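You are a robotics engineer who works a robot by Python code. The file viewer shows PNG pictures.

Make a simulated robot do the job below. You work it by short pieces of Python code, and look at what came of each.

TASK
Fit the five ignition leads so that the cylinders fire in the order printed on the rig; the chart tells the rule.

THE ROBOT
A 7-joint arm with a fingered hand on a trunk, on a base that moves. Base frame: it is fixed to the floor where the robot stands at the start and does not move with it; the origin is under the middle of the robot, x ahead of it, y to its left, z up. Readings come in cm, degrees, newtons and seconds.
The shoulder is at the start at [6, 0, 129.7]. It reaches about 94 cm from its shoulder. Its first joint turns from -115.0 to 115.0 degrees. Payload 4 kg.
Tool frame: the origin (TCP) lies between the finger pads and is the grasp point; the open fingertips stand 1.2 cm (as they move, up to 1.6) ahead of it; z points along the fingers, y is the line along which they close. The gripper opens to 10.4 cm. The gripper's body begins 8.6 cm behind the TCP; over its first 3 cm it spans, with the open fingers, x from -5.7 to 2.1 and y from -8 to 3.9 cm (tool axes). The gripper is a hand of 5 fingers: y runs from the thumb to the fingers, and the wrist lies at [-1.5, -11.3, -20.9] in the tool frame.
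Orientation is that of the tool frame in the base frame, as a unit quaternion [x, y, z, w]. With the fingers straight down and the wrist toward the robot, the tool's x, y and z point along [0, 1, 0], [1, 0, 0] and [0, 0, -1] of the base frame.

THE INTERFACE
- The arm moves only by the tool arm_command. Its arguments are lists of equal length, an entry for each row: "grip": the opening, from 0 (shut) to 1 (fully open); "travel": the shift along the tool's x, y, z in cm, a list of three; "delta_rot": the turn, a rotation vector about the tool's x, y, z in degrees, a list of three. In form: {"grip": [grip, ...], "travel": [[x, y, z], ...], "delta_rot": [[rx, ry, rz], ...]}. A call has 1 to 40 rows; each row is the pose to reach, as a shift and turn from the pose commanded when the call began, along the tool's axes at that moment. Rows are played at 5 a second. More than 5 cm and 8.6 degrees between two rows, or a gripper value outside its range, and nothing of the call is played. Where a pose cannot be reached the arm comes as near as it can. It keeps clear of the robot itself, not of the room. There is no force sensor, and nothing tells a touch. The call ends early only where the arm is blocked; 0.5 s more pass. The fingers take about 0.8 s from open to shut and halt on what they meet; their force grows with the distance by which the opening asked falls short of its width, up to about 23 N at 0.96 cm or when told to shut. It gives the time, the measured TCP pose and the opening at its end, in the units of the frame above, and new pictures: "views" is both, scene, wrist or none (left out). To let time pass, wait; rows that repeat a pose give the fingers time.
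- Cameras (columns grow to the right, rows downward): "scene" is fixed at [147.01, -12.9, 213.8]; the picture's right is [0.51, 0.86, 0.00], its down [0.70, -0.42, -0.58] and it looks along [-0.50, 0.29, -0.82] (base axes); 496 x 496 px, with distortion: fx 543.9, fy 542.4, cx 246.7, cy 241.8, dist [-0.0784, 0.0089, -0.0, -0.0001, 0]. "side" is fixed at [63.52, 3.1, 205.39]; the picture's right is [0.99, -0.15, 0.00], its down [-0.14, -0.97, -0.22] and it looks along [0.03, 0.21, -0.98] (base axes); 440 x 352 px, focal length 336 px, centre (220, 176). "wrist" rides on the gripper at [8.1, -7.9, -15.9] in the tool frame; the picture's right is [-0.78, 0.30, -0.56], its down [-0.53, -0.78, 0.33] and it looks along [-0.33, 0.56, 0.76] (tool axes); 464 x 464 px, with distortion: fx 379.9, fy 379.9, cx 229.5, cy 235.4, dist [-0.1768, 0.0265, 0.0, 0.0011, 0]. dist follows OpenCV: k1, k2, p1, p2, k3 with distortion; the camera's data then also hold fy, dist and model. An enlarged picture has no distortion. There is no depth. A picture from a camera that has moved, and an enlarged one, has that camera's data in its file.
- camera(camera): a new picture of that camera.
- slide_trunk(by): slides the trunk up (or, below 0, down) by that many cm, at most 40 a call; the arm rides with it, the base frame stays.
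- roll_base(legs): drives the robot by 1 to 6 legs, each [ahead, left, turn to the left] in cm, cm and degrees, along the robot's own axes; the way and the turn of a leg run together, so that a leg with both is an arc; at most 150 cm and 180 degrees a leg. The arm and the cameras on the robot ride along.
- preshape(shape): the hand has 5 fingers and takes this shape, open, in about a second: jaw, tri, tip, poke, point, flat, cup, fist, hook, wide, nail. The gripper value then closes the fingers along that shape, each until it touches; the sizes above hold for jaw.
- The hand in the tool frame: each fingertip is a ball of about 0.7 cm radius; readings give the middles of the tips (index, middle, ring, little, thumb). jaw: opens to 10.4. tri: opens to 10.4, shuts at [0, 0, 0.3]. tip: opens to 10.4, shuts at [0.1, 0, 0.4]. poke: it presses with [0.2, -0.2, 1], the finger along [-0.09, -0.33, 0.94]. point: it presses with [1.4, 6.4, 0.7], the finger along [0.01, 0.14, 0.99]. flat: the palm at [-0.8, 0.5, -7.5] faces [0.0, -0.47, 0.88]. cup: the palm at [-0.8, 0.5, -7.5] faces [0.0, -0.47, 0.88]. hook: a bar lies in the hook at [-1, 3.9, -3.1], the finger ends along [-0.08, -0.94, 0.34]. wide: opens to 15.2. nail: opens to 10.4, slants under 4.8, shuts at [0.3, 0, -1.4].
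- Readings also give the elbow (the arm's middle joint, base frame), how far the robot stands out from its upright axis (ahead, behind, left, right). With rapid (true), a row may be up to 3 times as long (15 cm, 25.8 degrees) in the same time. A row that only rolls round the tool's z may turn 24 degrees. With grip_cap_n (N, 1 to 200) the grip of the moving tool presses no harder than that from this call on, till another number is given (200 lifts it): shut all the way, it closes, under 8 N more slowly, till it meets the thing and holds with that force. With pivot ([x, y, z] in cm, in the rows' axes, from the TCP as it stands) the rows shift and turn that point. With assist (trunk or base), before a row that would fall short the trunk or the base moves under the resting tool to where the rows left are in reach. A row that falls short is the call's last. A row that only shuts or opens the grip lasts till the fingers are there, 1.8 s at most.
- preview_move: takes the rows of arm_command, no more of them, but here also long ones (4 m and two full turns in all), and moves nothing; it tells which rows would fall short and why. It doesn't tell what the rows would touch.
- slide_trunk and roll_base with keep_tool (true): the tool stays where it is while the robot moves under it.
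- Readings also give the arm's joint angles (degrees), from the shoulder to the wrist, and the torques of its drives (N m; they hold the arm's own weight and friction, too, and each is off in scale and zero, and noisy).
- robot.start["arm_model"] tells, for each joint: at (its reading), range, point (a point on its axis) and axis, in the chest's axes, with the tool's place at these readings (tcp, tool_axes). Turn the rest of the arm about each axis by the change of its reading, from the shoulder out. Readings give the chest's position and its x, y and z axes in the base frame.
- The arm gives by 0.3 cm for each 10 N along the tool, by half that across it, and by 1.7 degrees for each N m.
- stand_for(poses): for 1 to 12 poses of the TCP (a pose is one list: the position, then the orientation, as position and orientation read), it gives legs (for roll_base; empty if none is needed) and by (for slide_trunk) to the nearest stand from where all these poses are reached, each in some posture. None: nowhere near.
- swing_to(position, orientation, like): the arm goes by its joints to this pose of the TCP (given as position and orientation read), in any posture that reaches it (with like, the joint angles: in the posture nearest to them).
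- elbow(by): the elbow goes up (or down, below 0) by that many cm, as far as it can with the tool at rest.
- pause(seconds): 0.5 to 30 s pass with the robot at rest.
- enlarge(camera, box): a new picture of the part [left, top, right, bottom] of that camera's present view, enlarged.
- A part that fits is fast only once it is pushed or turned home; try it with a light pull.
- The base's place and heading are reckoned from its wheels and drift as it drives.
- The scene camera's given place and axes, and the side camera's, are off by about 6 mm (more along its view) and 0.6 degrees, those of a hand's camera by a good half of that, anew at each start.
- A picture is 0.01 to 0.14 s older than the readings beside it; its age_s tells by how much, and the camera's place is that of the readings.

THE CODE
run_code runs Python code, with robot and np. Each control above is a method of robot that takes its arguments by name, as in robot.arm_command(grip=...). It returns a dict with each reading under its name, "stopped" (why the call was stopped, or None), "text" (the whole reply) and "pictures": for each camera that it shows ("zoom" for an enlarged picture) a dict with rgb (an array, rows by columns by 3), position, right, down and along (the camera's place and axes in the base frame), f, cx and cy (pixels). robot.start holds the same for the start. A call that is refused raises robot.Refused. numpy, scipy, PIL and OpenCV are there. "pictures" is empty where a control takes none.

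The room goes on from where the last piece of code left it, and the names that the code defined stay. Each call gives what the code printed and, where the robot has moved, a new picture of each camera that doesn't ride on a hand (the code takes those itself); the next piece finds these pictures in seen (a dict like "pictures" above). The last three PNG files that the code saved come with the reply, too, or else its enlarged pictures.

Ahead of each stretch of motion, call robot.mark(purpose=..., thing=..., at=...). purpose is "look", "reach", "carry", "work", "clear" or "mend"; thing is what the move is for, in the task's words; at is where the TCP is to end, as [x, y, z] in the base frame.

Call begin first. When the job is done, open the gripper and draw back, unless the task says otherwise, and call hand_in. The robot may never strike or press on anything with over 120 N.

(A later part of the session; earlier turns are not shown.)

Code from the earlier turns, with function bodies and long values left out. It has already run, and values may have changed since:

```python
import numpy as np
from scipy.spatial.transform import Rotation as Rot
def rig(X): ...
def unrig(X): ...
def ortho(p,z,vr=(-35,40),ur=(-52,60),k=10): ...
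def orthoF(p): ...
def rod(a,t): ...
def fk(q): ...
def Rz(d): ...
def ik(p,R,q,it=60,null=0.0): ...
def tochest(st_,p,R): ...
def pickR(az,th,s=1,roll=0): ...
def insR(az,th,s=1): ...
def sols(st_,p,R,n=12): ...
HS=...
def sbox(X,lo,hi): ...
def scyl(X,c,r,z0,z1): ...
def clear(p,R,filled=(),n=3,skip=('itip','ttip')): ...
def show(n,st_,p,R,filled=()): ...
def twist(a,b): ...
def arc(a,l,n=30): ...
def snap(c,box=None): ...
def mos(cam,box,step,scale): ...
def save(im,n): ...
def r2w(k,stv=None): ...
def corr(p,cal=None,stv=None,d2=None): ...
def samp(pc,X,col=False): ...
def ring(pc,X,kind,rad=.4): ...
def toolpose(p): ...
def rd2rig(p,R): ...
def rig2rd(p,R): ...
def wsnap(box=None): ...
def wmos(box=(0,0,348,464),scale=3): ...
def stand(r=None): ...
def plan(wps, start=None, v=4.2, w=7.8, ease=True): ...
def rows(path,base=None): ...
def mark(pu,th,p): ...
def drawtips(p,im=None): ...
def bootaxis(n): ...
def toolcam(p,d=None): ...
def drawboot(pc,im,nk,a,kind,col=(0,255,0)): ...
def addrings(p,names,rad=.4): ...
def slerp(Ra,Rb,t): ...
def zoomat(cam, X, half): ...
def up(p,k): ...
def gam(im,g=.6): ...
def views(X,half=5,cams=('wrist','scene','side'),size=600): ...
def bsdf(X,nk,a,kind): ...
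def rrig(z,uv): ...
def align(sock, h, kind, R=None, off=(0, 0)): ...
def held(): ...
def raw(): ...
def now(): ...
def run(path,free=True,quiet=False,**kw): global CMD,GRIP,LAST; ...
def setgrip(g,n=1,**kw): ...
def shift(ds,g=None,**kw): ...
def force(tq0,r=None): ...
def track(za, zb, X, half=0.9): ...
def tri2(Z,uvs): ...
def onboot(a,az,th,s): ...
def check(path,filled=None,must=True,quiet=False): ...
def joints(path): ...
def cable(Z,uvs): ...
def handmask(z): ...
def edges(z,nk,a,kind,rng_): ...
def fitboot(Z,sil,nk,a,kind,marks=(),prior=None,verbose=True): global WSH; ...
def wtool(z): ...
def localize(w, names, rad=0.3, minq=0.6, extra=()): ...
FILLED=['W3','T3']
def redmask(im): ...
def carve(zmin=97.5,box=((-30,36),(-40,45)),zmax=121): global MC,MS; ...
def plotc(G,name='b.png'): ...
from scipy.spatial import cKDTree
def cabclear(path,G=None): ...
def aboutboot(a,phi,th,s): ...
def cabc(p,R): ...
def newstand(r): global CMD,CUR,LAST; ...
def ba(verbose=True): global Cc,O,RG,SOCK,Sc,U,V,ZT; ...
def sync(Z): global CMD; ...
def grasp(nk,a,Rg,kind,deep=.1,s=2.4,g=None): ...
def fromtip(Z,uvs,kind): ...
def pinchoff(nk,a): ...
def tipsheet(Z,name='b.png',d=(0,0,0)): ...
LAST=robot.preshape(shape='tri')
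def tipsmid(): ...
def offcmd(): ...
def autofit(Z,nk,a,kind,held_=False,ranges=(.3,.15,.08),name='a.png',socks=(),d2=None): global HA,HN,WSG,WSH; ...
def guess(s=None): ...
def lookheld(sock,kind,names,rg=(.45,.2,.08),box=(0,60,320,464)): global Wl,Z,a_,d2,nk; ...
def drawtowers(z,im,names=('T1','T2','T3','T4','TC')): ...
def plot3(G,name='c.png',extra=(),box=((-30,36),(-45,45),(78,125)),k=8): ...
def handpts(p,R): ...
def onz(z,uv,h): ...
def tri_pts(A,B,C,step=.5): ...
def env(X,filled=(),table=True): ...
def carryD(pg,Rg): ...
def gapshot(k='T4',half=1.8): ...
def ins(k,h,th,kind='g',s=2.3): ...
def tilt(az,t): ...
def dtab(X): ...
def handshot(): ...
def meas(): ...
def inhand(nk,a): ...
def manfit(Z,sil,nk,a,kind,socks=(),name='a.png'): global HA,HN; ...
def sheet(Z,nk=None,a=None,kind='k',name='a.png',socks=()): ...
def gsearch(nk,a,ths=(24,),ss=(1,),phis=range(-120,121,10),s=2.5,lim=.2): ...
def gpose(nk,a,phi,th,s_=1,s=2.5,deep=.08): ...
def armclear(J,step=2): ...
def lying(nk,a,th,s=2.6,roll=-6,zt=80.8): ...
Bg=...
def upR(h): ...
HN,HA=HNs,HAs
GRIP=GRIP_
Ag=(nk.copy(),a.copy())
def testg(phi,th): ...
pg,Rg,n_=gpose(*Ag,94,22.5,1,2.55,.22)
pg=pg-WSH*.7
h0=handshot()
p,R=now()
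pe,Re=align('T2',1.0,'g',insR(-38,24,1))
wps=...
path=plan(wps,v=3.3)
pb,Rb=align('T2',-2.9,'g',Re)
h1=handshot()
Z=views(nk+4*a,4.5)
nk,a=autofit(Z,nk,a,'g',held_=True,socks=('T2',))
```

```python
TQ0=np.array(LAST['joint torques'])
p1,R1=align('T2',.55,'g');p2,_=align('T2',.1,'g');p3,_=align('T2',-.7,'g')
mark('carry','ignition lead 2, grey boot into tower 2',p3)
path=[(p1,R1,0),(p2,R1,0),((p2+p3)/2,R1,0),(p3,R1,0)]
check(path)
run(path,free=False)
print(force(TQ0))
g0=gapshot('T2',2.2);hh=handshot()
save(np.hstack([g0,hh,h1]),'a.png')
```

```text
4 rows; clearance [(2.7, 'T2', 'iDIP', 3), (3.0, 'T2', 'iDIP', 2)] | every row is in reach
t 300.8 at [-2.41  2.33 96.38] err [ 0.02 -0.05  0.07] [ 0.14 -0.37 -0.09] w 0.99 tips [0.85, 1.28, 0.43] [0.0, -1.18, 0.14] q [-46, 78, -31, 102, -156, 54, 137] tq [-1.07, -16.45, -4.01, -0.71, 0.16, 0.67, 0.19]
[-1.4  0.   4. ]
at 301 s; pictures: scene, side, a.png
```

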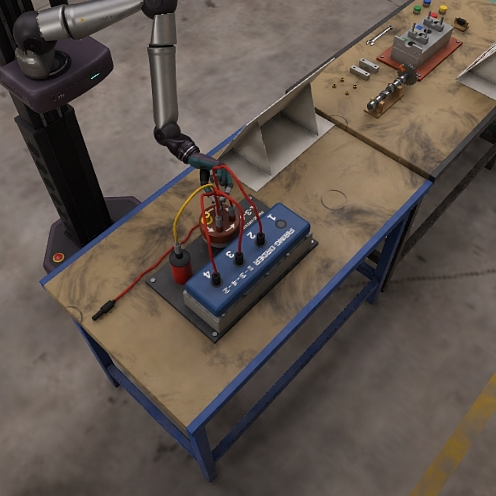

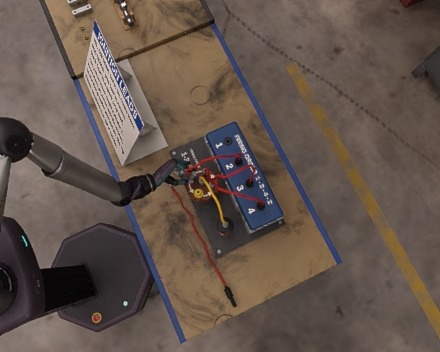

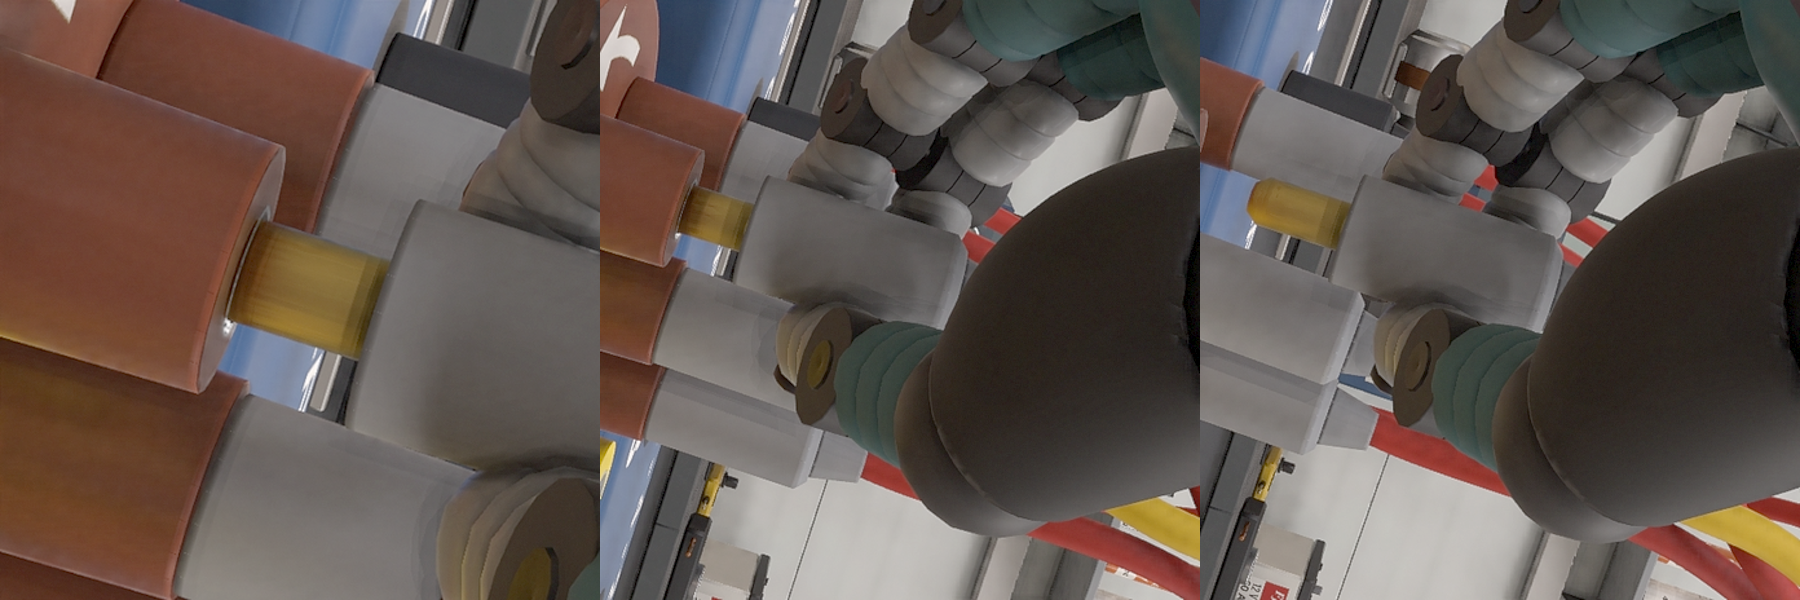

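```python
p,R=now()
mark('work','ignition lead 2, press the grey boot home in tower 2',p+[0,0,-2.0])
shift([[0,0,-d] for d in (.45,.9,1.3,1.65,2.0)])
print(force(TQ0))
g1=gapshot('T2',2.2);hh=handshot()
save(np.hstack([g1,hh]),'a.png')
```

```text
t 302.2 at [-2.29  2.38 95.03] err [0.14 0.   0.72] [ 0.2  -0.9  -0.03] w 1.04 tips [0.72, 1.39, 0.29] [-0.33, -1.04, 0.23] q [-46, 80, -31, 100, -155, 54, 137] tq [-2.28, -11.05, 1.64, 1.19, -0.99, -1.62, 0.53]
[ 1.9 -1.6 15.6]
at 302 s; pictures: scene, side, a.png
```

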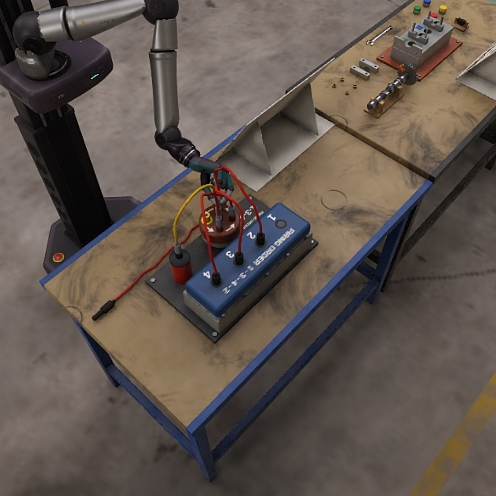

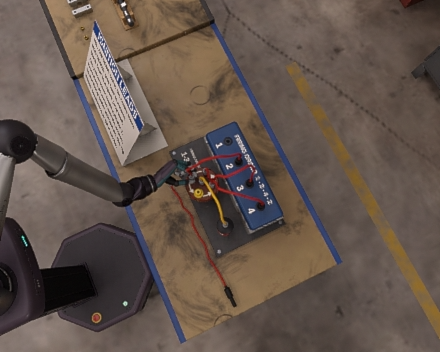

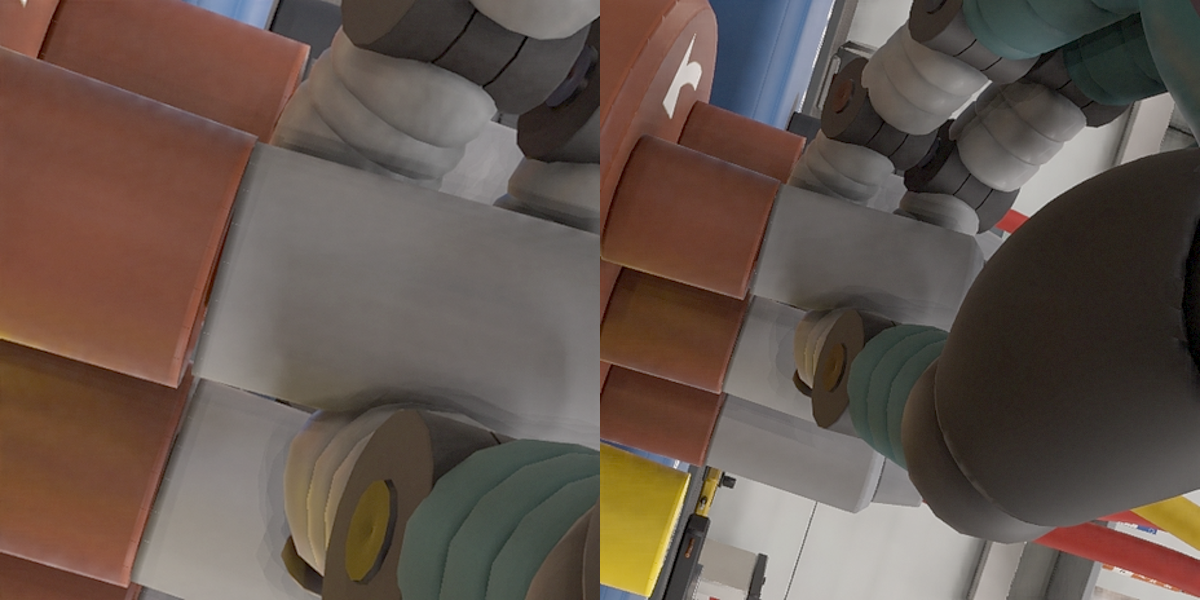

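```python
p,R=now()
mark('work','ignition lead 2, light pull on the grey boot in tower 2',p+[0,0,1.3])
shift([[0,0,d] for d in (.5,1.0,1.35)])
print(force(TQ0))
g2=gapshot('T2',2.2);hh=handshot()
save(np.hstack([g2,hh]),'a.png')
Z=views(np.array([-3,-8,92.]),32,cams=('scene','side'),size=800)
save(np.hstack([gam(z['rgb']) for z in Z.values()]),'b.png')
```

```text
t 303.4 at [-2.43  2.33 95.47] err [-0.   -0.05 -0.19] [-0.09  0.11 -0.17] w 1.04 tips [0.9, 1.42, 0.47] [0.12, -1.17, 0.23] q [-46, 79, -31, 101, -156, 53, 136] tq [-3.28, -21.73, -5.83, -0.47, 0.5, 2.41, -0.01]
[ 6.8 -2.2 -8.7]
at 303 s; pictures: scene, side, a.png, b.png
```

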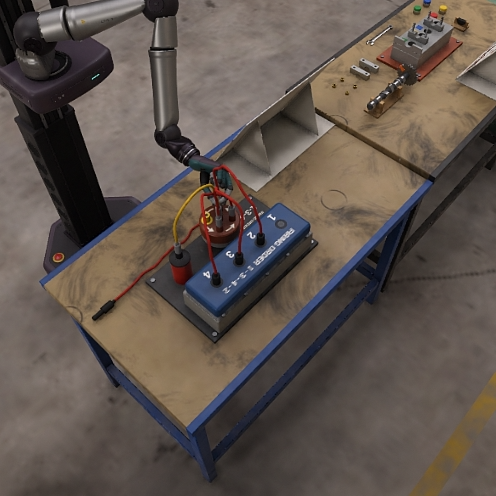

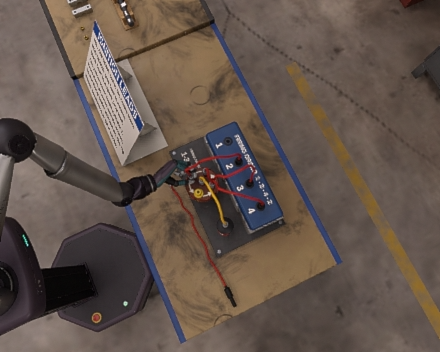

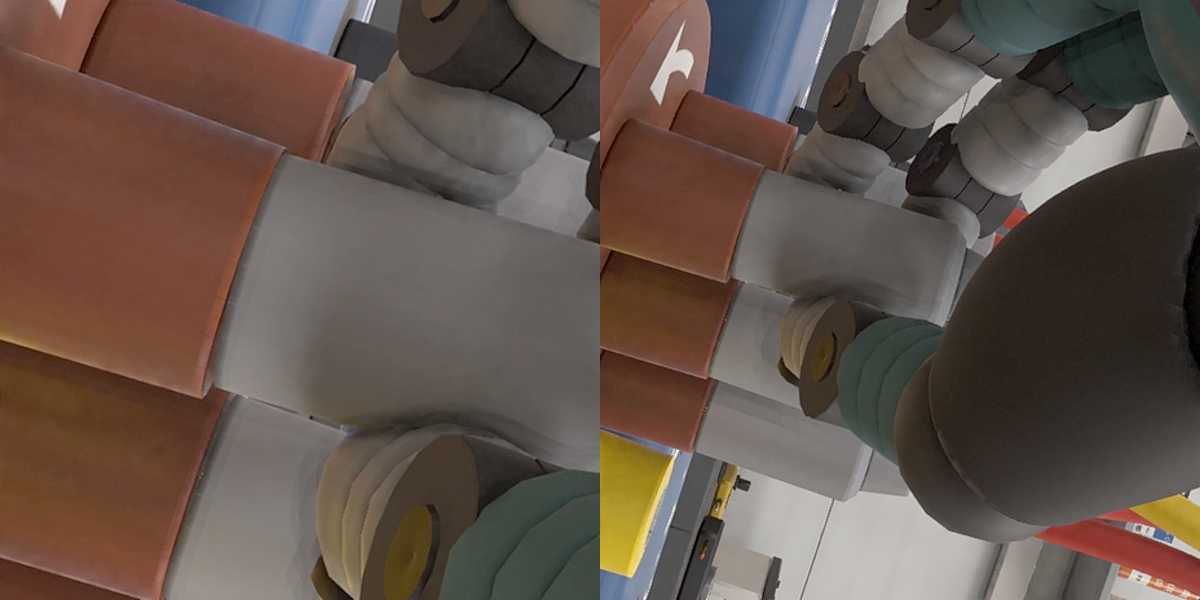

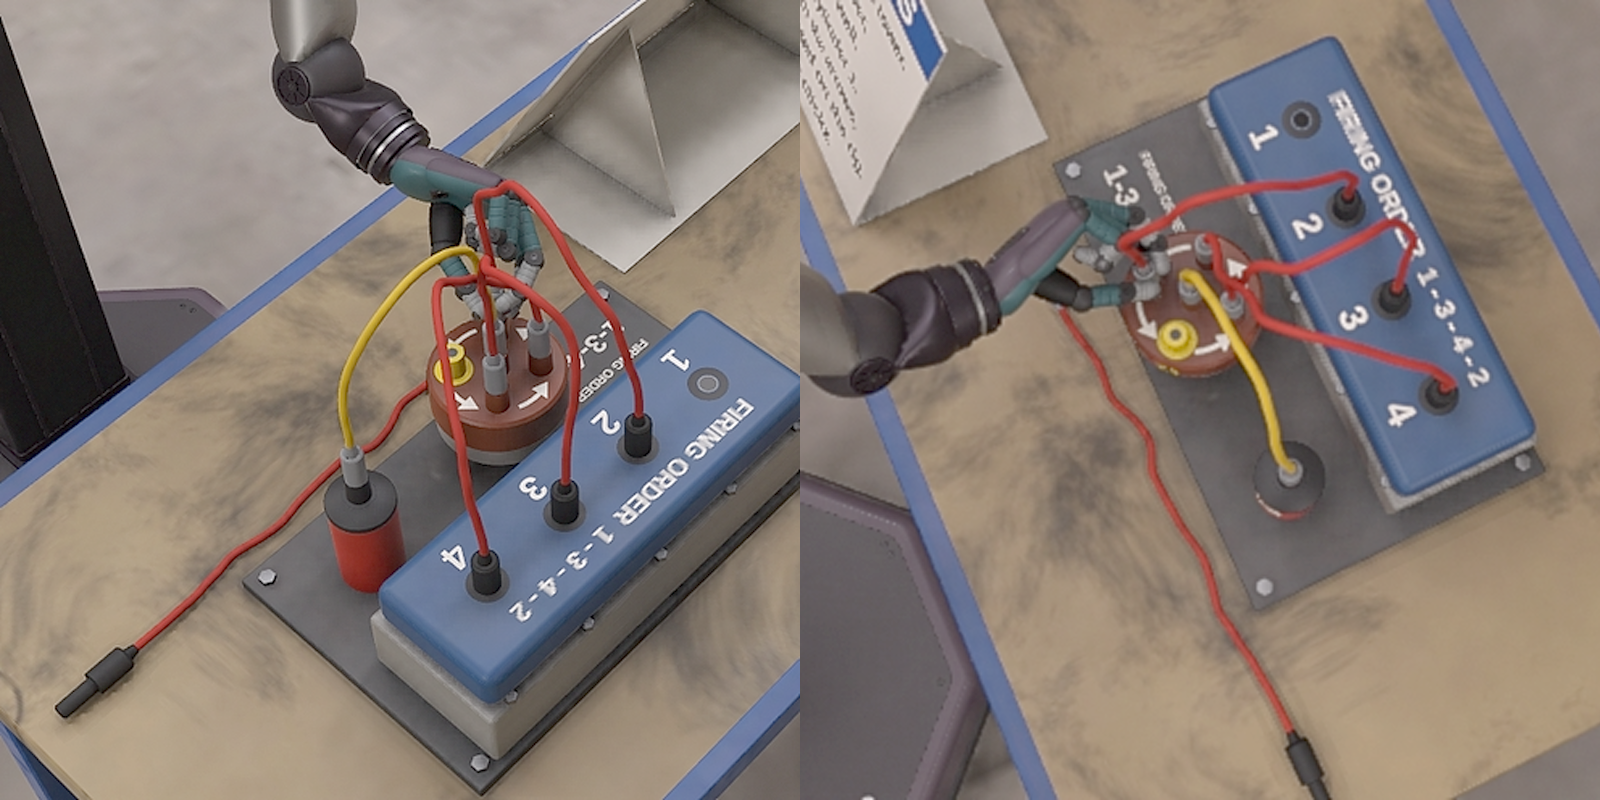

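```python
FILLED.append('T2')
print(Bg)
CAB=carve(zmin=97.5)
ax=np.array([0,1.,0])
for u in (10,11,12,13,14):
    for th,roll in ((6,-8),(10,-10),(14,-14),(20,-20),(24,-20)):
        nk_=np.array([-5.6,u-2.55,81.9])
        o=lying(nk_,ax,th,2.55,roll)
        print(u,th,roll,np.round(o[0],2),clear(o[0],o[1],FILLED,4,skip=()))
```

```text
(array([-10.59052972,   6.31150098,  80.78994265]), array([-0.06457683,  0.99790768,  0.00317823]))
tips z [81.12 80.97 80.8  81.25 81.09 80.61]
10 6 -8 [-5.65 10.02 81.25] [(-0.7, 'plate', 'itip'), (-0.3, 'dist', 'lM'), (-0.1, 'table', 'ttip'), (1.0, 'T2', 'lM')]
tips z [81.28 81.   80.8  81.44 81.16 80.58]
10 10 -10 [-5.66  9.99 81.3 ] [(-0.6, 'plate', 'itip'), (-0.5, 'dist', 'lM'), (-0.2, 'table', 'ttip'), (0.9, 'T2', 'lP')]
tips z [81.53 81.14 80.8  81.76 81.36 80.53]
10 14 -14 [-5.68  9.97 81.4 ] [(-0.5, 'dist', 'lP'), (-0.3, 'plate', 'itip'), (-0.2, 'table', 'ttip'), (0.8, 'T2', 'lP')]
tips z [81.9  81.35 80.8  82.22 81.67 80.45]
10 20 -20 [-5.71  9.94 81.53] [(-0.5, 'dist', 'lP'), (-0.2, 'table', 'ttip'), (0.1, 'plate', 'itip'), (0.9, 'T2', 'lP')]
tips z [81.95 81.29 80.8  82.28 81.62 80.45]
10 24 -20 [-5.71  9.92 81.53] [(-0.8, 'dist', 'lP'), (-0.2, 'table', 'ttip'), (0.2, 'plate', 'itip'), (0.8, 'T2', 'lP')]
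tips z [81.12 80.97 80.8  81.25 81.09 80.61]
11 6 -8 [-5.65 11.02 81.25] [(-0.7, 'plate', 'itip'), (-0.1, 'table', 'ttip'), (0.4, 'dist', 'lM'), (1.7, 'T2', 'lM')]
tips z [81.28 81.   80.8  81.44 81.16 80.58]
11 10 -10 [-5.66 10.99 81.3 ] [(-0.6, 'plate', 'itip'), (-0.2, 'table', 'ttip'), (0.1, 'dist', 'lM'), (1.4, 'T2', 'lM')]
tips z [81.53 81.14 80.8  81.76 81.36 80.53]
11 14 -14 [-5.68 10.97 81.4 ] [(-0.3, 'plate', 'itip'), (-0.2, 'table', 'ttip'), (0.1, 'dist', 'lM'), (1.5, 'T2', 'lM')]
tips z [81.9  81.35 80.8  82.22 81.67 80.45]
11 20 -20 [-5.71 10.94 81.53] [(-0.2, 'table', 'ttip'), (0.1, 'dist', 'lP'), (0.1, 'plate', 'itip'), (1.5, 'T2', 'lP')]
tips z [81.95 81.29 80.8  82.28 81.62 80.45]
11 24 -20 [-5.71 10.92 81.53] [(-0.2, 'dist', 'lM'), (-0.2, 'table', 'ttip'), (0.2, 'plate', 'itip'), (1.3, 'T2', 'lP')]
tips z [81.12 80.97 80.8  81.25 81.09 80.61]
12 6 -8 [-5.65 12.02 81.25] [(-0.7, 'plate', 'itip'), (-0.1, 'table', 'ttip'), (1.1, 'dist', 'lM'), (1.3, 'chart', 'cam')]
tips z [81.28 81.   80.8  81.44 81.16 80.58]
12 10 -10 [-5.66 11.99 81.3 ] [(-0.6, 'plate', 'itip'), (-0.2, 'table', 'ttip'), (0.9, 'dist', 'lM'), (2.2, 'T2', 'lM')]
tips z [81.53 81.14 80.8  81.76 81.36 80.53]
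12 14 -14 [-5.68 11.97 81.4 ] [(-0.3, 'plate', 'itip'), (-0.2, 'table', 'ttip'), (0.8, 'dist', 'lM'), (2.1, 'T2', 'lM')]
tips z [81.9  81.35 80.8  82.22 81.67 80.45]
12 20 -20 [-5.71 11.94 81.53] [(-0.2, 'table', 'ttip'), (0.1, 'plate', 'itip'), (0.7, 'dist', 'lM'), (2.1, 'T2', 'lM')]
tips z [81.95 81.29 80.8  82.28 81.62 80.45]
12 24 -20 [-5.71 11.92 81.53] [(-0.2, 'table', 'ttip'), (0.2, 'plate', 'itip'), (0.3, 'dist', 'lM'), (1.7, 'T2', 'lM')]
tips z [81.12 80.97 80.8  81.25 81.09 80.61]
13 6 -8 [-5.65 13.02 81.25] [(-0.7, 'plate', 'itip'), (-0.1, 'table', 'ttip'), (0.5, 'chart', 'cam'), (2.0, 'dist', 'lM')]
tips z [81.28 81.   80.8  81.44 81.16 80.58]
13 10 -10 [-5.66 12.99 81.3 ] [(-0.6, 'plate', 'itip'), (-0.2, 'table', 'ttip'), (1.6, 'dist', 'lM'), (1.9, 'chart', 'cam')]
tips z [81.53 81.14 80.8  81.76 81.36 80.53]
13 14 -14 [-5.68 12.97 81.4 ] [(-0.3, 'plate', 'itip'), (-0.2, 'table', 'ttip'), (1.5, 'dist', 'lM'), (2.8, 'T2', 'lM')]
tips z [81.9  81.35 80.8  82.22 81.67 80.45]
13 20 -20 [-5.71 12.94 81.53] [(-0.2, 'table', 'ttip'), (0.1, 'plate', 'itip'), (1.4, 'dist', 'lM'), (2.7, 'T2', 'lM')]
tips z [81.95 81.29 80.8  82.28 81.62 80.45]
13 24 -20 [-5.71 12.92 81.53] [(-0.2, 'table', 'ttip'), (0.2, 'plate', 'itip'), (0.9, 'dist', 'lM'), (2.3, 'T2', 'lM')]
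tips z [81.12 80.97 80.8  81.25 81.09 80.61]
14 6 -8 [-5.65 14.02 81.25] [(-0.7, 'plate', 'itip'), (-0.1, 'table', 'ttip'), (0.0, 'chart', 'cam'), (2.8, 'dist', 'lM')]
tips z [81.28 81.   80.8  81.44 81.16 80.58]
14 10 -10 [-5.66 13.99 81.3 ] [(-0.6, 'plate', 'itip'), (-0.2, 'table', 'ttip'), (1.2, 'chart', 'cam'), (2.4, 'dist', 'lM')]
tips z [81.53 81.14 80.8  81.76 81.36 80.53]
14 14 -14 [-5.68 13.97 81.4 ] [(-0.3, 'plate', 'itip'), (-0.2, 'table', 'ttip'), (2.3, 'dist', 'lM'), (2.7, 'chart', 'cam')]
tips z [81.9  81.35 80.8  82.22 81.67 80.45]
14 20 -20 [-5.71 13.94 81.53] [(-0.2, 'table', 'ttip'), (0.1, 'plate', 'itip'), (2.1, 'dist', 'lM'), (3.4, 'T2', 'lM')]
tips z [81.95 81.29 80.8  82.28 81.62 80.45]
14 24 -20 [-5.71 13.92 81.53] [(-0.2, 'table', 'ttip'), (0.2, 'plate', 'itip'), (1.6, 'dist', 'lM'), (2.9, 'T2', 'lM')]
at 303 s; pictures: 2063_zoom.png, 2064_zoom.png, 2065_zoom.png
```

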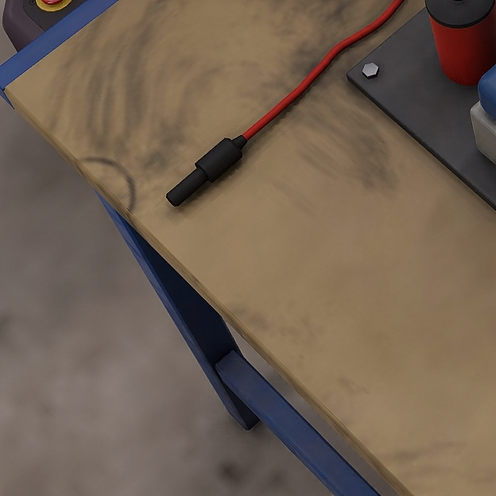

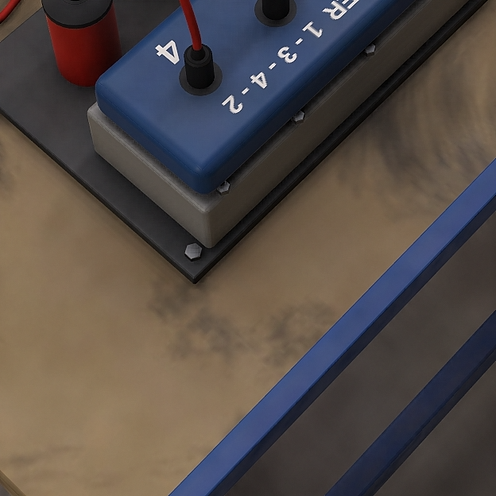

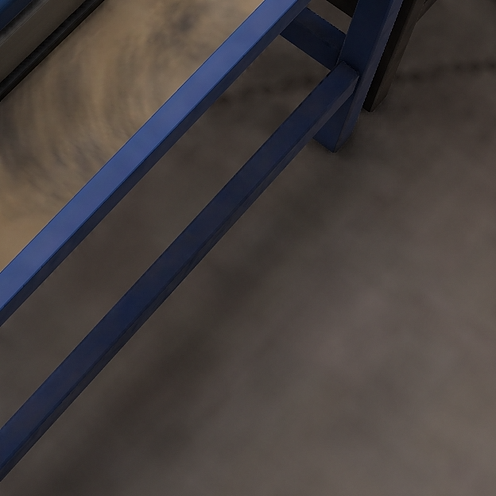

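```python
p,R=now();p0=p+[0,0,-.35]
zh=R[:,2]*[1,1,0];zh/=np.linalg.norm(zh)
pg,Rg=lying(*Bg,5,2.55,-3,80.68)
print(pg,clear(pg,Rg,FILLED,3,skip=()))
EDGE=np.array([-5.55,13.2,81.9])
Rs=pickR(92,14,1,-26);ps=EDGE+[0,0,.25]-Rs@[-.05,0,.3]
Rf=pickR(92,23,1,-28);pf=EDGE-Rf@[.1,0,-.1]
print(clear(ps,Rs,FILLED,4,skip=()),clear(pf,Rf,FILLED,4,skip=()))
wr=[(p0-3.5*zh+[0,0,.3],R,.3,2.0),(np.array([-10,7.5,93.5]),slerp(R,Rg,.35),.36),(pg+[-.3,0,6],slerp(R,Rg,.9),.4),(pg+[0,0,3],Rg,.4,2)]
GRIP_=GRIP;GRIP=.28
path=plan(wr,start=(p0,R));GRIP=GRIP_
check(path,must=False);print([clear(p_,R_,FILLED,1,skip=())[0] for p_,R_,g in path])
J=joints(path);print(J.round().astype(int)[::2]);armclear(J)
p2=plan([(pg,Rg,.3),(pg+[0,0,2],Rg,0),(ps,Rs,0),(pf,Rf,0)],start=path[-1][:2],ease=False)
pT,RT=ins('T1',22,23,'g',2.55)
p3=plan([(pf+[-2,-1,5],slerp(Rf,RT,.2),0),(np.array([-11,2,95]),slerp(Rf,RT,.7),0),(pT+[-4,-1,4],RT,0),(pT+[0,0,2.6],RT,0),(pT+[0,0,-1],RT,0)],start=(pf,Rf),ease=False)
allp=path+p2+p3
print(len(path),len(p2),len(p3))
print(robot.preview_move(**rows(allp[:40]))['text'].split('\n')[0])
print(joints(allp).round().astype(int)[len(path)::2])
print(robot.start['arm_model']['range'])
```

```text
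tips z [80.8  80.68 80.74 80.85 80.71 80.63]
[-10.77349271   8.87694758  81.07007184] [(-0.2, 'table', 'ttip'), (1.6, 'plate', 'mD'), (2.7, 'dist', 'lM')]
[(0.5, 'table', 'ttip'), (0.6, 'plate', 'ttip'), (2.4, 'dist', 'lP'), (3.7, 'T2', 'lP')] [(-0.2, 'table', 'ttip'), (0.4, 'plate', 'ttip'), (1.4, 'dist', 'lM'), (2.8, 'T2', 'lM')]
15 rows; clearance [(1.5, 'T2', 'mD', 0), (2.8, 'T2', 'mD', 1)] | every row is in reach
[(0.4, 'T2', 'ttip'), (1.5, 'T2', 'ttip'), (3.4, 'T2', 'ttip'), (4.7, 'dist', 'itip'), (5.5, 'dist', 'itip'), (6.1, 'dist', 'itip'), (6.3, 'dist', 'itip'), (6.1, 'T2', 'lP'), (5.7, 'T2', 'lP'), (5.4, 'T2', 'lP'), (4.6, 'dist', 'lP'), (3.5, 'dist', 'lP'), (3.1, 'dist', 'lP'), (2.9, 'dist', 'lP'), (2.8, 'dist', 'lM')]
[[ -47   79  -31  102 -154   54  136    0]
 [ -51   76  -28  106 -150   53  136    0]
 [ -49   71  -22  108 -147   49  143    0]
 [ -44   68  -17  107 -149   44  150    0]
 [ -37   67  -12  106 -152   39  159    0]
 [ -28   67   -5  104 -157   36  168    0]
 [ -15   72    5  100 -163   34  172    0]
 [ -10   75   10   97 -164   34  170    0]]
el[-37, 18, 136] ch15 tb19 cab16 | el[-38, 19, 138] ch16 tb20 cab19 | el[-38, 17, 141] ch16 tb22 cab21 | el[-36, 15, 142] ch16 tb23 cab20 | el[-34, 12, 143] ch15 tb23 cab19 | el[-31, 8, 143] ch15 tb22 cab17 | el[-28, 1, 140] ch14 tb19 cab15 | el[-27, -2, 138] ch14 tb18 cab14
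15 6 17
would fall short: row 18, 19, 20, 21, 22, 23, 24, 25, 26, 27, 28, 29, 30, 31, 32, 33, 34, 35, 36, 37, 38 (row 18: joint 5 at its end (1 is at the shoulder); short by 2.7 cm and 8.0 degrees; another posture of the arm reaches the last pose; with assist the robot looks for a place from which the rows are in reach)
[[  -8   79   11   95 -164   35  168    0]
 [  -6   83   14   94 -164   49  172    4]
 [  -7   90   14   88 -164   61  172    8]
 [  -8   88    8   93 -164   67  172   14]
 [ -19   84   -6  100 -164   76  172   15]
 [ -31   85  -20  104 -164   85  172   15]
 [ -40   91  -34  108 -164   95  172   14]
 [ -44   99  -46  109 -164  105  172   13]
 [ -45  108  -57  108 -164  114  172   11]
 [ -42  116  -70  105 -164  115  172    9]
 [ -36  123  -83   97 -164  115  172    6]
 [ -33  126  -85   84 -164  112  172    3]]
[[-112.0, 112.0], [-18.0, 155.0], [-147.0, 147.0], [2.0, 152.0], [-164.0, 164.0], [-115.0, 115.0], [-172.0, 172.0]]
at 303 s; pictures: scene, side
```

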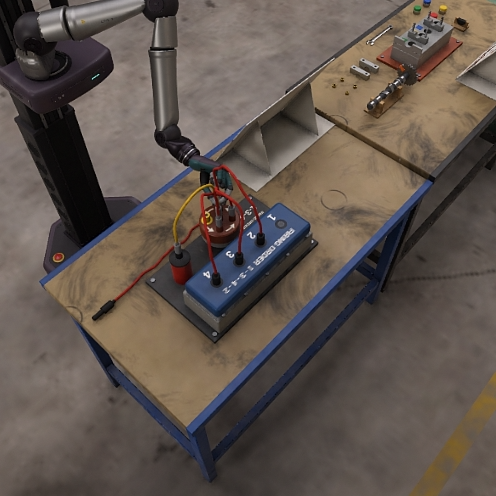

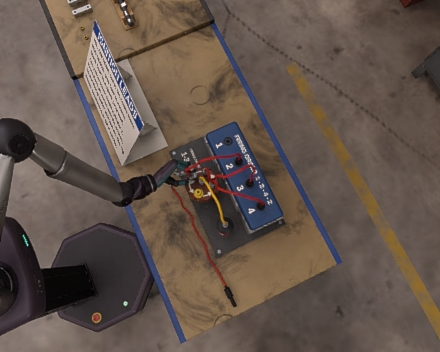

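```python
def qpath(qa,qb,n=16):
    s=stand();out=[]
    for t in np.linspace(0,1,n):
        p_,R_,_,_=fk(qa+(qb-qa)*t);out.append((Rz(s[2])@p_+[s[0],s[1],s[3]],Rz(s[2])@R_,.4))
    return out
def fam(p_,R_,seeds):
    pc,Rc=tochest(stand(),p_,R_);o=[]
    for q0 in seeds:
        q,e=ik(pc,Rc,q0,it=150)
        if e<.05 and not any(np.abs(q-x).max()<8 for x in o):o.append(q)
    return o
tC=cKDTree(CAB);AH=np.array(list(HS.values()))
qnow=np.array(LAST['joint angles'])
res=[]
for back in (4.5,8):
  pa=p0-back*zh+[0,0,1.0]
  qa=ik(*tochest(stand(),pa,R),qnow)[0]
  for dz,t_ in ((8,1),(12,1),(12,.7),(16,.7),(16,.4)):
    pb_=pg+[-1,-1,dz];Rb_=slerp(R,Rg,t_)
    seeds=[[j1,j2,j3,100,20,-30,-20] for j1,j2,j3 in ((-100,120,-70),(-85,95,-65),(-70,85,-55),(-55,78,-40),(-40,70,-20),(-20,70,0))]
    for qb in fam(pb_,Rb_,seeds):
        pa_=qpath(qa,qb);P_=np.array([x[0] for x in pa_]);L=np.linalg.norm(np.diff(P_,axis=0),axis=1).sum()
        cl=min(clear(a_,b_,FILLED,1,skip=())[0] for a_,b_,_ in pa_);cb=min((tC.query(a_+AH[:,:3]@b_.T)[0]-AH[:,3]).min() for a_,b_,_ in pa_)
        res.append((round(L),back,dz,t_,qb.round().astype(int).tolist(),cl,round(cb,1),P_[8].round().tolist()))
for r in sorted(res)[:40]:print(r)
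```

```text
(42, 8, 16, 0.7, [-55, 62, -35, 113, 5, -28, 20], (4.2, 'T2', 'itip'), np.float64(4.5), [-22.0, -4.0, 92.0])
(43, 4.5, 16, 0.7, [-55, 62, -35, 113, 5, -28, 20], (1.2, 'T2', 'itip'), np.float64(1.5), [-20.0, -5.0, 92.0])
(43, 8, 16, 0.4, [-72, 77, -47, 114, 16, -31, 12], (4.4, 'T2', 'itip'), np.float64(4.7), [-22.0, -5.0, 92.0])
(44, 4.5, 16, 0.4, [-72, 77, -47, 114, 16, -31, 12], (1.5, 'T2', 'itip'), np.float64(1.8), [-21.0, -6.0, 92.0])
(44, 8, 12, 0.7, [-54, 69, -33, 110, 8, -30, 21], (4.3, 'T2', 'itip'), np.float64(4.6), [-23.0, -4.0, 89.0])
(45, 4.5, 12, 0.7, [-54, 69, -33, 110, 8, -30, 21], (1.4, 'T2', 'itip'), np.float64(1.6), [-21.0, -5.0, 90.0])
(45, 4.5, 16, 0.4, [-69, 74, -43, 114, 20, -32, 4], (1.5, 'T2', 'itip'), np.float64(1.8), [-21.0, -5.0, 91.0])
(45, 8, 16, 0.4, [-69, 74, -43, 114, 20, -32, 4], (4.4, 'T2', 'itip'), np.float64(4.7), [-23.0, -4.0, 91.0])
(45, 8, 16, 0.7, [-48, 59, -27, 113, 13, -29, 7], (4.3, 'T2', 'itip'), np.float64(4.5), [-23.0, -3.0, 91.0])
(46, 4.5, 12, 1, [-32, 61, -17, 109, -5, -27, 33], (1.3, 'T2', 'itip'), np.float64(1.6), [-22.0, -5.0, 88.0])
(46, 4.5, 16, 0.7, [-48, 59, -27, 113, 13, -29, 7], (1.3, 'T2', 'itip'), np.float64(1.6), [-22.0, -4.0, 91.0])
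(46, 8, 12, 1, [-32, 61, -17, 109, -5, -27, 33], (3.9, 'dist', 'itip'), np.float64(4.5), [-23.0, -3.0, 88.0])
(47, 8, 8, 1, [-33, 68, -17, 105, -3, -30, 33], (2.6, 'table', 'itip'), np.float64(4.5), [-24.0, -3.0, 86.0])
(47, 8, 12, 0.7, [-47, 66, -26, 110, 15, -32, 8], (4.4, 'T2', 'itip'), np.float64(4.6), [-24.0, -3.0, 88.0])
(48, 4.5, 8, 1, [-33, 68, -17, 105, -3, -30, 33], (1.3, 'T2', 'mD'), np.float64(1.6), [-22.0, -5.0, 86.0])
(48, 4.5, 12, 0.7, [-47, 66, -26, 110, 15, -32, 8], (1.5, 'T2', 'itip'), np.float64(1.7), [-23.0, -4.0, 89.0])
(48, 8, 16, 0.4, [-61, 68, -34, 114, 27, -36, -12], (4.5, 'T2', 'itip'), np.float64(4.7), [-24.0, -2.0, 90.0])
(49, 4.5, 16, 0.4, [-61, 68, -34, 114, 27, -36, -12], (1.6, 'T2', 'itip'), np.float64(1.8), [-23.0, -3.0, 90.0])
(49, 8, 12, 1, [-25, 59, -9, 109, 3, -27, 19], (4.0, 'dist', 'itip'), np.float64(4.5), [-25.0, -2.0, 87.0])
(50, 4.5, 12, 1, [-25, 59, -9, 109, 3, -27, 19], (1.4, 'T2', 'mD'), np.float64(1.7), [-23.0, -4.0, 87.0])
(51, 4.5, 8, 1, [-25, 66, -9, 105, 3, -30, 19], (1.4, 'T2', 'mD'), np.float64(1.8), [-24.0, -4.0, 85.0])
(51, 4.5, 16, 0.7, [-38, 56, -15, 113, 22, -32, -12], (1.5, 'T2', 'mD'), np.float64(1.8), [-24.0, -2.0, 89.0])
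(51, 8, 8, 1, [-25, 66, -9, 105, 3, -30, 19], (1.9, 'table', 'itip'), np.float64(4.6), [-25.0, -2.0, 85.0])
(51, 8, 16, 0.7, [-38, 56, -15, 113, 22, -32, -12], (4.4, 'T2', 'itip'), np.float64(4.6), [-26.0, -1.0, 89.0])
(52, 4.5, 16, 0.4, [-53, 64, -26, 114, 31, -40, -24], (1.7, 'T2', 'mD'), np.float64(2.0), [-24.0, -1.0, 88.0])
(52, 8, 16, 0.4, [-53, 64, -26, 114, 31, -40, -24], (4.5, 'dist', 'itip'), np.float64(4.8), [-26.0, -0.0, 88.0])
(53, 4.5, 12, 0.7, [-36, 62, -13, 110, 22, -35, -10], (1.5, 'T2', 'mD'), np.float64(1.9), [-25.0, -2.0, 87.0])
(53, 8, 12, 0.7, [-36, 62, -13, 110, 22, -35, -10], (3.8, 'table', 'itip'), np.float64(4.7), [-26.0, -0.0, 87.0])
(54, 4.5, 12, 1, [-17, 59, 1, 109, 11, -28, 3], (1.5, 'T2', 'mD'), np.float64(1.9), [-25.0, -2.0, 86.0])
(54, 8, 12, 1, [-17, 59, 1, 109, 11, -28, 3], (3.6, 'table', 'itip'), np.float64(4.7), [-27.0, -1.0, 86.0])
(56, 4.5, 8, 1, [-16, 66, 1, 105, 11, -31, 3], (1.1, 'table', 'itip'), np.float64(2.1), [-26.0, -2.0, 84.0])
(56, 4.5, 16, 0.7, [-28, 54, -5, 113, 28, -35, -24], (1.6, 'T2', 'mD'), np.float64(2.0), [-26.0, 0.0, 88.0])
(56, 8, 8, 1, [-16, 66, 1, 105, 11, -31, 3], (1.1, 'table', 'itip'), np.float64(4.8), [-28.0, -1.0, 84.0])
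(56, 8, 16, 0.7, [-28, 54, -5, 113, 28, -35, -24], (4.3, 'dist', 'itip'), np.float64(4.8), [-27.0, 1.0, 88.0])
(57, 4.5, 16, 0.4, [-43, 60, -14, 114, 33, -45, -37], (1.8, 'T2', 'mD'), np.float64(2.2), [-26.0, 1.0, 87.0])
(57, 8, 12, 0.7, [-27, 61, -3, 110, 26, -39, -22], (2.9, 'table', 'itip'), np.float64(4.9), [-28.0, 1.0, 85.0])
(57, 8, 16, 0.4, [-43, 60, -14, 114, 33, -45, -37], (4.3, 'table', 'itip'), np.float64(5.0), [-28.0, 2.0, 87.0])
(58, 4.5, 12, 0.7, [-27, 61, -3, 110, 26, -39, -22], (1.7, 'T2', 'mD'), np.float64(2.2), [-27.0, 0.0, 85.0])
(59, 4.5, 12, 1, [-10, 59, 9, 109, 18, -29, -9], (1.6, 'T2', 'mD'), np.float64(2.2), [-27.0, -1.0, 85.0])
(59, 8, 12, 1, [-10, 59, 9, 109, 18, -29, -9], (2.8, 'table', 'itip'), np.float64(4.9), [-29.0, 0.0, 85.0])
at 303 s; pictures: none, as the robot has not moved
```

```python
pa=p0-8*zh+[0,0,1.0]
pb_=pg+[-1,-1,12];Rb_=slerp(R,Rg,.8)
qa=ik(*tochest(stand(),pa,R),qnow)[0]
qb=fam(pb_,Rb_,[[-70,85,-55,100,20,-30,-20],[-85,95,-65,100,20,-30,-20]]);print(np.round(qb))
for q_ in qb:
    pa_=qpath(qa,q_);print(min(clear(a_,b_,FILLED,1,skip=())[0] for a_,b_,_ in pa_),np.round([x[0] for x in pa_][::3]).tolist())
mark('clear','ignition lead 2, grey boot in tower 2',pa)
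run([(p0,R,0),(p0,R,.27)],free=False)
path=plan([(p0-3*zh+[0,0,.2],R,.29,2.0),(pa,R,.38)],v=3)
check(path);run(path)
g3=gapshot('T2',3);save(g3,'a.png')
```

```text
[[-41.  63. -21. 110.  11. -30.  12.]]
(4.3, 'T2', 'itip') [[-9.0, 7.0, 96.0], [-14.0, -4.0, 95.0], [-21.0, -6.0, 91.0], [-25.0, -0.0, 87.0], [-20.0, 7.0, 88.0], [-12.0, 8.0, 93.0]]
t 305.1 at [-2.53  2.51 95.3 ] err [-0.1   0.13 -0.01] [-0.14  0.   -0.12] w 2.63 tips [0.91, 2.13, 0.38] [0.06, -2.21, 0.34] q [-46, 79, -31, 101, -155, 54, 136] tq [-1.16, -18.82, -5.0, -0.01, 0.41, 1.23, 0.15]
6 rows; clearance [(1.3, 'T2', 'mD', 0), (2.3, 'T2', 'mD', 1)] | every row is in reach
t 306.9 at [-8.83  7.18 96.29] err [-0.02 -0.03 -0.02] [-0.04 -0.08 -0.12] w 3.78 tips [0.85, 2.76, 0.41] [0.03, -2.64, 0.36] q [-56, 76, -27, 109, -145, 55, 132] tq [-1.43, -17.82, -4.25, 0.47, 0.39, 1.46, 0.14]
at 307 s; pictures: scene, side, a.png
```

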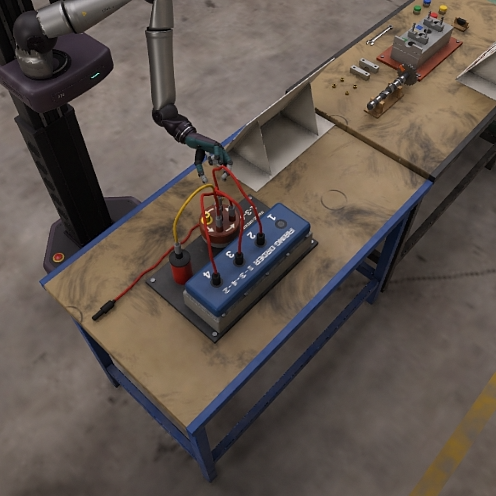

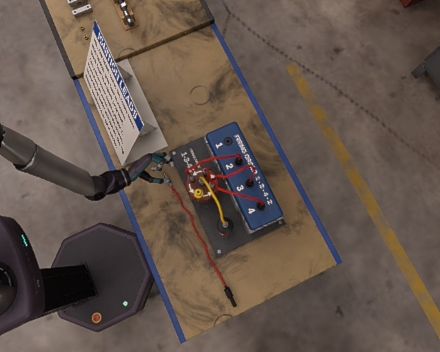

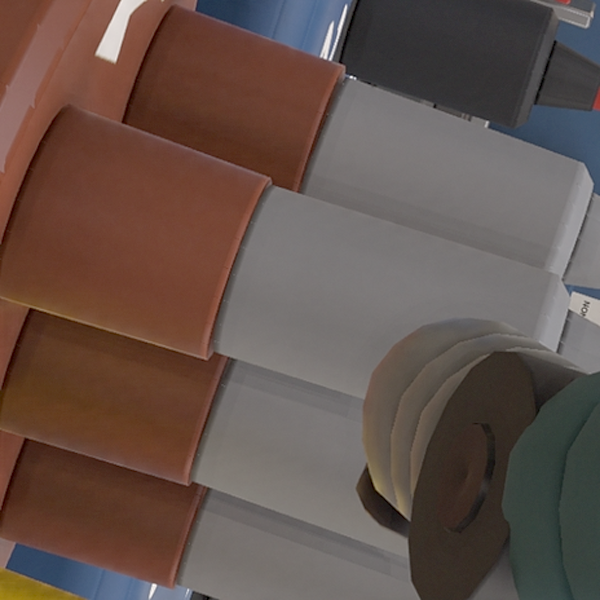

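```python
qa=np.array(LAST['joint angles']);res=[]
for dz,t_ in ((11,.85),(13,.85),(13,.7),(15,.8),(15,1)):
    pb_=pg+[-1,-1,dz];Rb_=slerp(R,Rg,t_)
    seeds=[[j1,j2,j3,110,j5,-30,-j5+20] for j1,j2,j3 in ((-100,110,-80),(-85,90,-65),(-70,75,-50),(-55,65,-35)) for j5 in (-10,10)]
    for qb in fam(pb_,Rb_,seeds):
        pa_=qpath(qa,qb);P_=np.array([x[0] for x in pa_]);L=np.linalg.norm(np.diff(P_,axis=0),axis=1).sum()
        cl=min(clear(a_,b_,FILLED,1,skip=())[0] for a_,b_,_ in pa_[1:]);cb=min((tC.query(a_+AH[:,:3]@b_.T)[0]-AH[:,3]).min() for a_,b_,_ in pa_)
        s=stand();el=Rz(s[2])@fk(qb)[2][3]+[s[0],s[1],s[3]]
        res.append((round(L),dz,t_,qb.round().astype(int).tolist(),cl,round(cb,1),round(P_[:,2].min()-min(P_[0,2],P_[-1,2]),1),el.round().tolist()))
for r in sorted(res):print(r)
```

```text
(38, 15, 0.8, [-62, 71, -47, 111, -18, -30, 60], (4.4, 'T2', 'itip'), np.float64(4.7), np.float64(-4.6), [-44.0, 22.0, 141.0])
(38, 15, 1, [-49, 63, -37, 110, -27, -29, 68], (4.2, 'T2', 'mD'), np.float64(4.6), np.float64(-5.1), [-39.0, 16.0, 145.0])
(39, 13, 0.7, [-68, 80, -50, 110, -11, -31, 57], (4.4, 'T2', 'itip'), np.float64(4.7), np.float64(-4.1), [-47.0, 24.0, 135.0])
(39, 13, 0.85, [-59, 73, -44, 110, -18, -31, 62], (4.3, 'dist', 'itip'), np.float64(4.7), np.float64(-4.3), [-43.0, 21.0, 140.0])
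(40, 11, 0.85, [-59, 76, -43, 108, -15, -32, 62], (4.1, 'dist', 'itip'), np.float64(4.7), np.float64(-3.8), [-42.0, 22.0, 138.0])
(40, 13, 0.7, [-65, 77, -46, 110, -7, -30, 49], (4.4, 'T2', 'itip'), np.float64(4.7), np.float64(-4.4), [-46.0, 23.0, 137.0])
(40, 15, 0.8, [-54, 65, -37, 111, -8, -28, 41], (4.4, 'T2', 'itip'), np.float64(4.7), np.float64(-5.3), [-42.0, 18.0, 144.0])
(41, 13, 0.7, [-61, 73, -42, 110, -2, -30, 38], (4.4, 'T2', 'itip'), np.float64(4.7), np.float64(-4.8), [-44.0, 22.0, 140.0])
(41, 13, 0.85, [-51, 67, -35, 110, -8, -29, 43], (4.4, 'T2', 'itip'), np.float64(4.6), np.float64(-4.9), [-40.0, 18.0, 143.0])
(41, 15, 1, [-40, 59, -26, 110, -16, -26, 49], (4.3, 'T2', 'itip'), np.float64(4.6), np.float64(-5.8), [-37.0, 12.0, 148.0])
(42, 11, 0.85, [-51, 70, -34, 108, -6, -30, 43], (4.2, 'dist', 'itip'), np.float64(4.6), np.float64(-4.4), [-39.0, 18.0, 141.0])
(43, 15, 0.8, [-48, 61, -30, 111, 1, -27, 27], (4.4, 'T2', 'itip'), np.float64(4.7), np.float64(-5.9), [-40.0, 15.0, 146.0])
(44, 13, 0.7, [-55, 68, -34, 110, 6, -30, 23], (4.4, 'T2', 'itip'), np.float64(4.7), np.float64(-5.4), [-41.0, 19.0, 142.0])
(44, 13, 0.85, [-45, 63, -27, 110, 0, -28, 29], (4.4, 'T2', 'itip'), np.float64(4.6), np.float64(-5.4), [-38.0, 14.0, 145.0])
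(44, 15, 1, [-33, 56, -19, 110, -8, -25, 35], (4.3, 'dist', 'itip'), np.float64(4.6), np.float64(-6.4), [-36.0, 9.0, 149.0])
(45, 11, 0.85, [-44, 67, -27, 108, 1, -30, 29], (4.2, 'dist', 'itip'), np.float64(4.6), np.float64(-4.9), [-37.0, 15.0, 143.0])
(45, 13, 0.7, [-51, 66, -30, 110, 11, -30, 15], (4.5, 'T2', 'itip'), np.float64(4.7), np.float64(-5.8), [-40.0, 17.0, 144.0])
at 307 s; pictures: none, as the robot has not moved
```

```python
pb_=pg+[-1,-1,11];Rb_=slerp(R,Rg,.85);qb=[-59,76,-43,108,-15,-32,62]
mark('reach','ignition lead 1, grey boot',pg)
pr,Rr=rig2rd(pb_,Rb_)
LAST=robot.swing_to(position=pr.round(2).tolist(),orientation=Rot.from_matrix(Rr).as_quat().tolist(),like=[float(x) for x in qb])
CMD=raw();print(LAST['stopped'],LAST['t'],LAST['joint angles'],now()[0],stand())
Z=views(Bg[0]+3*Bg[1],4.5,cams=('wrist','side'))
sheet(Z,*Bg,'g','a.png')
```

```text
None 310.4 [-59.6, 76.0, -44.2, 108.4, -16.3, -31.4, 63.2] [-11.58987461   7.78929165  92.0811028 ] (np.float64(-65.76264309766397), np.float64(-7.657120655501355), np.float64(0.3396691979448005), np.float64(129.08154602316097))
at 310 s; pictures: scene, side, a.png
```

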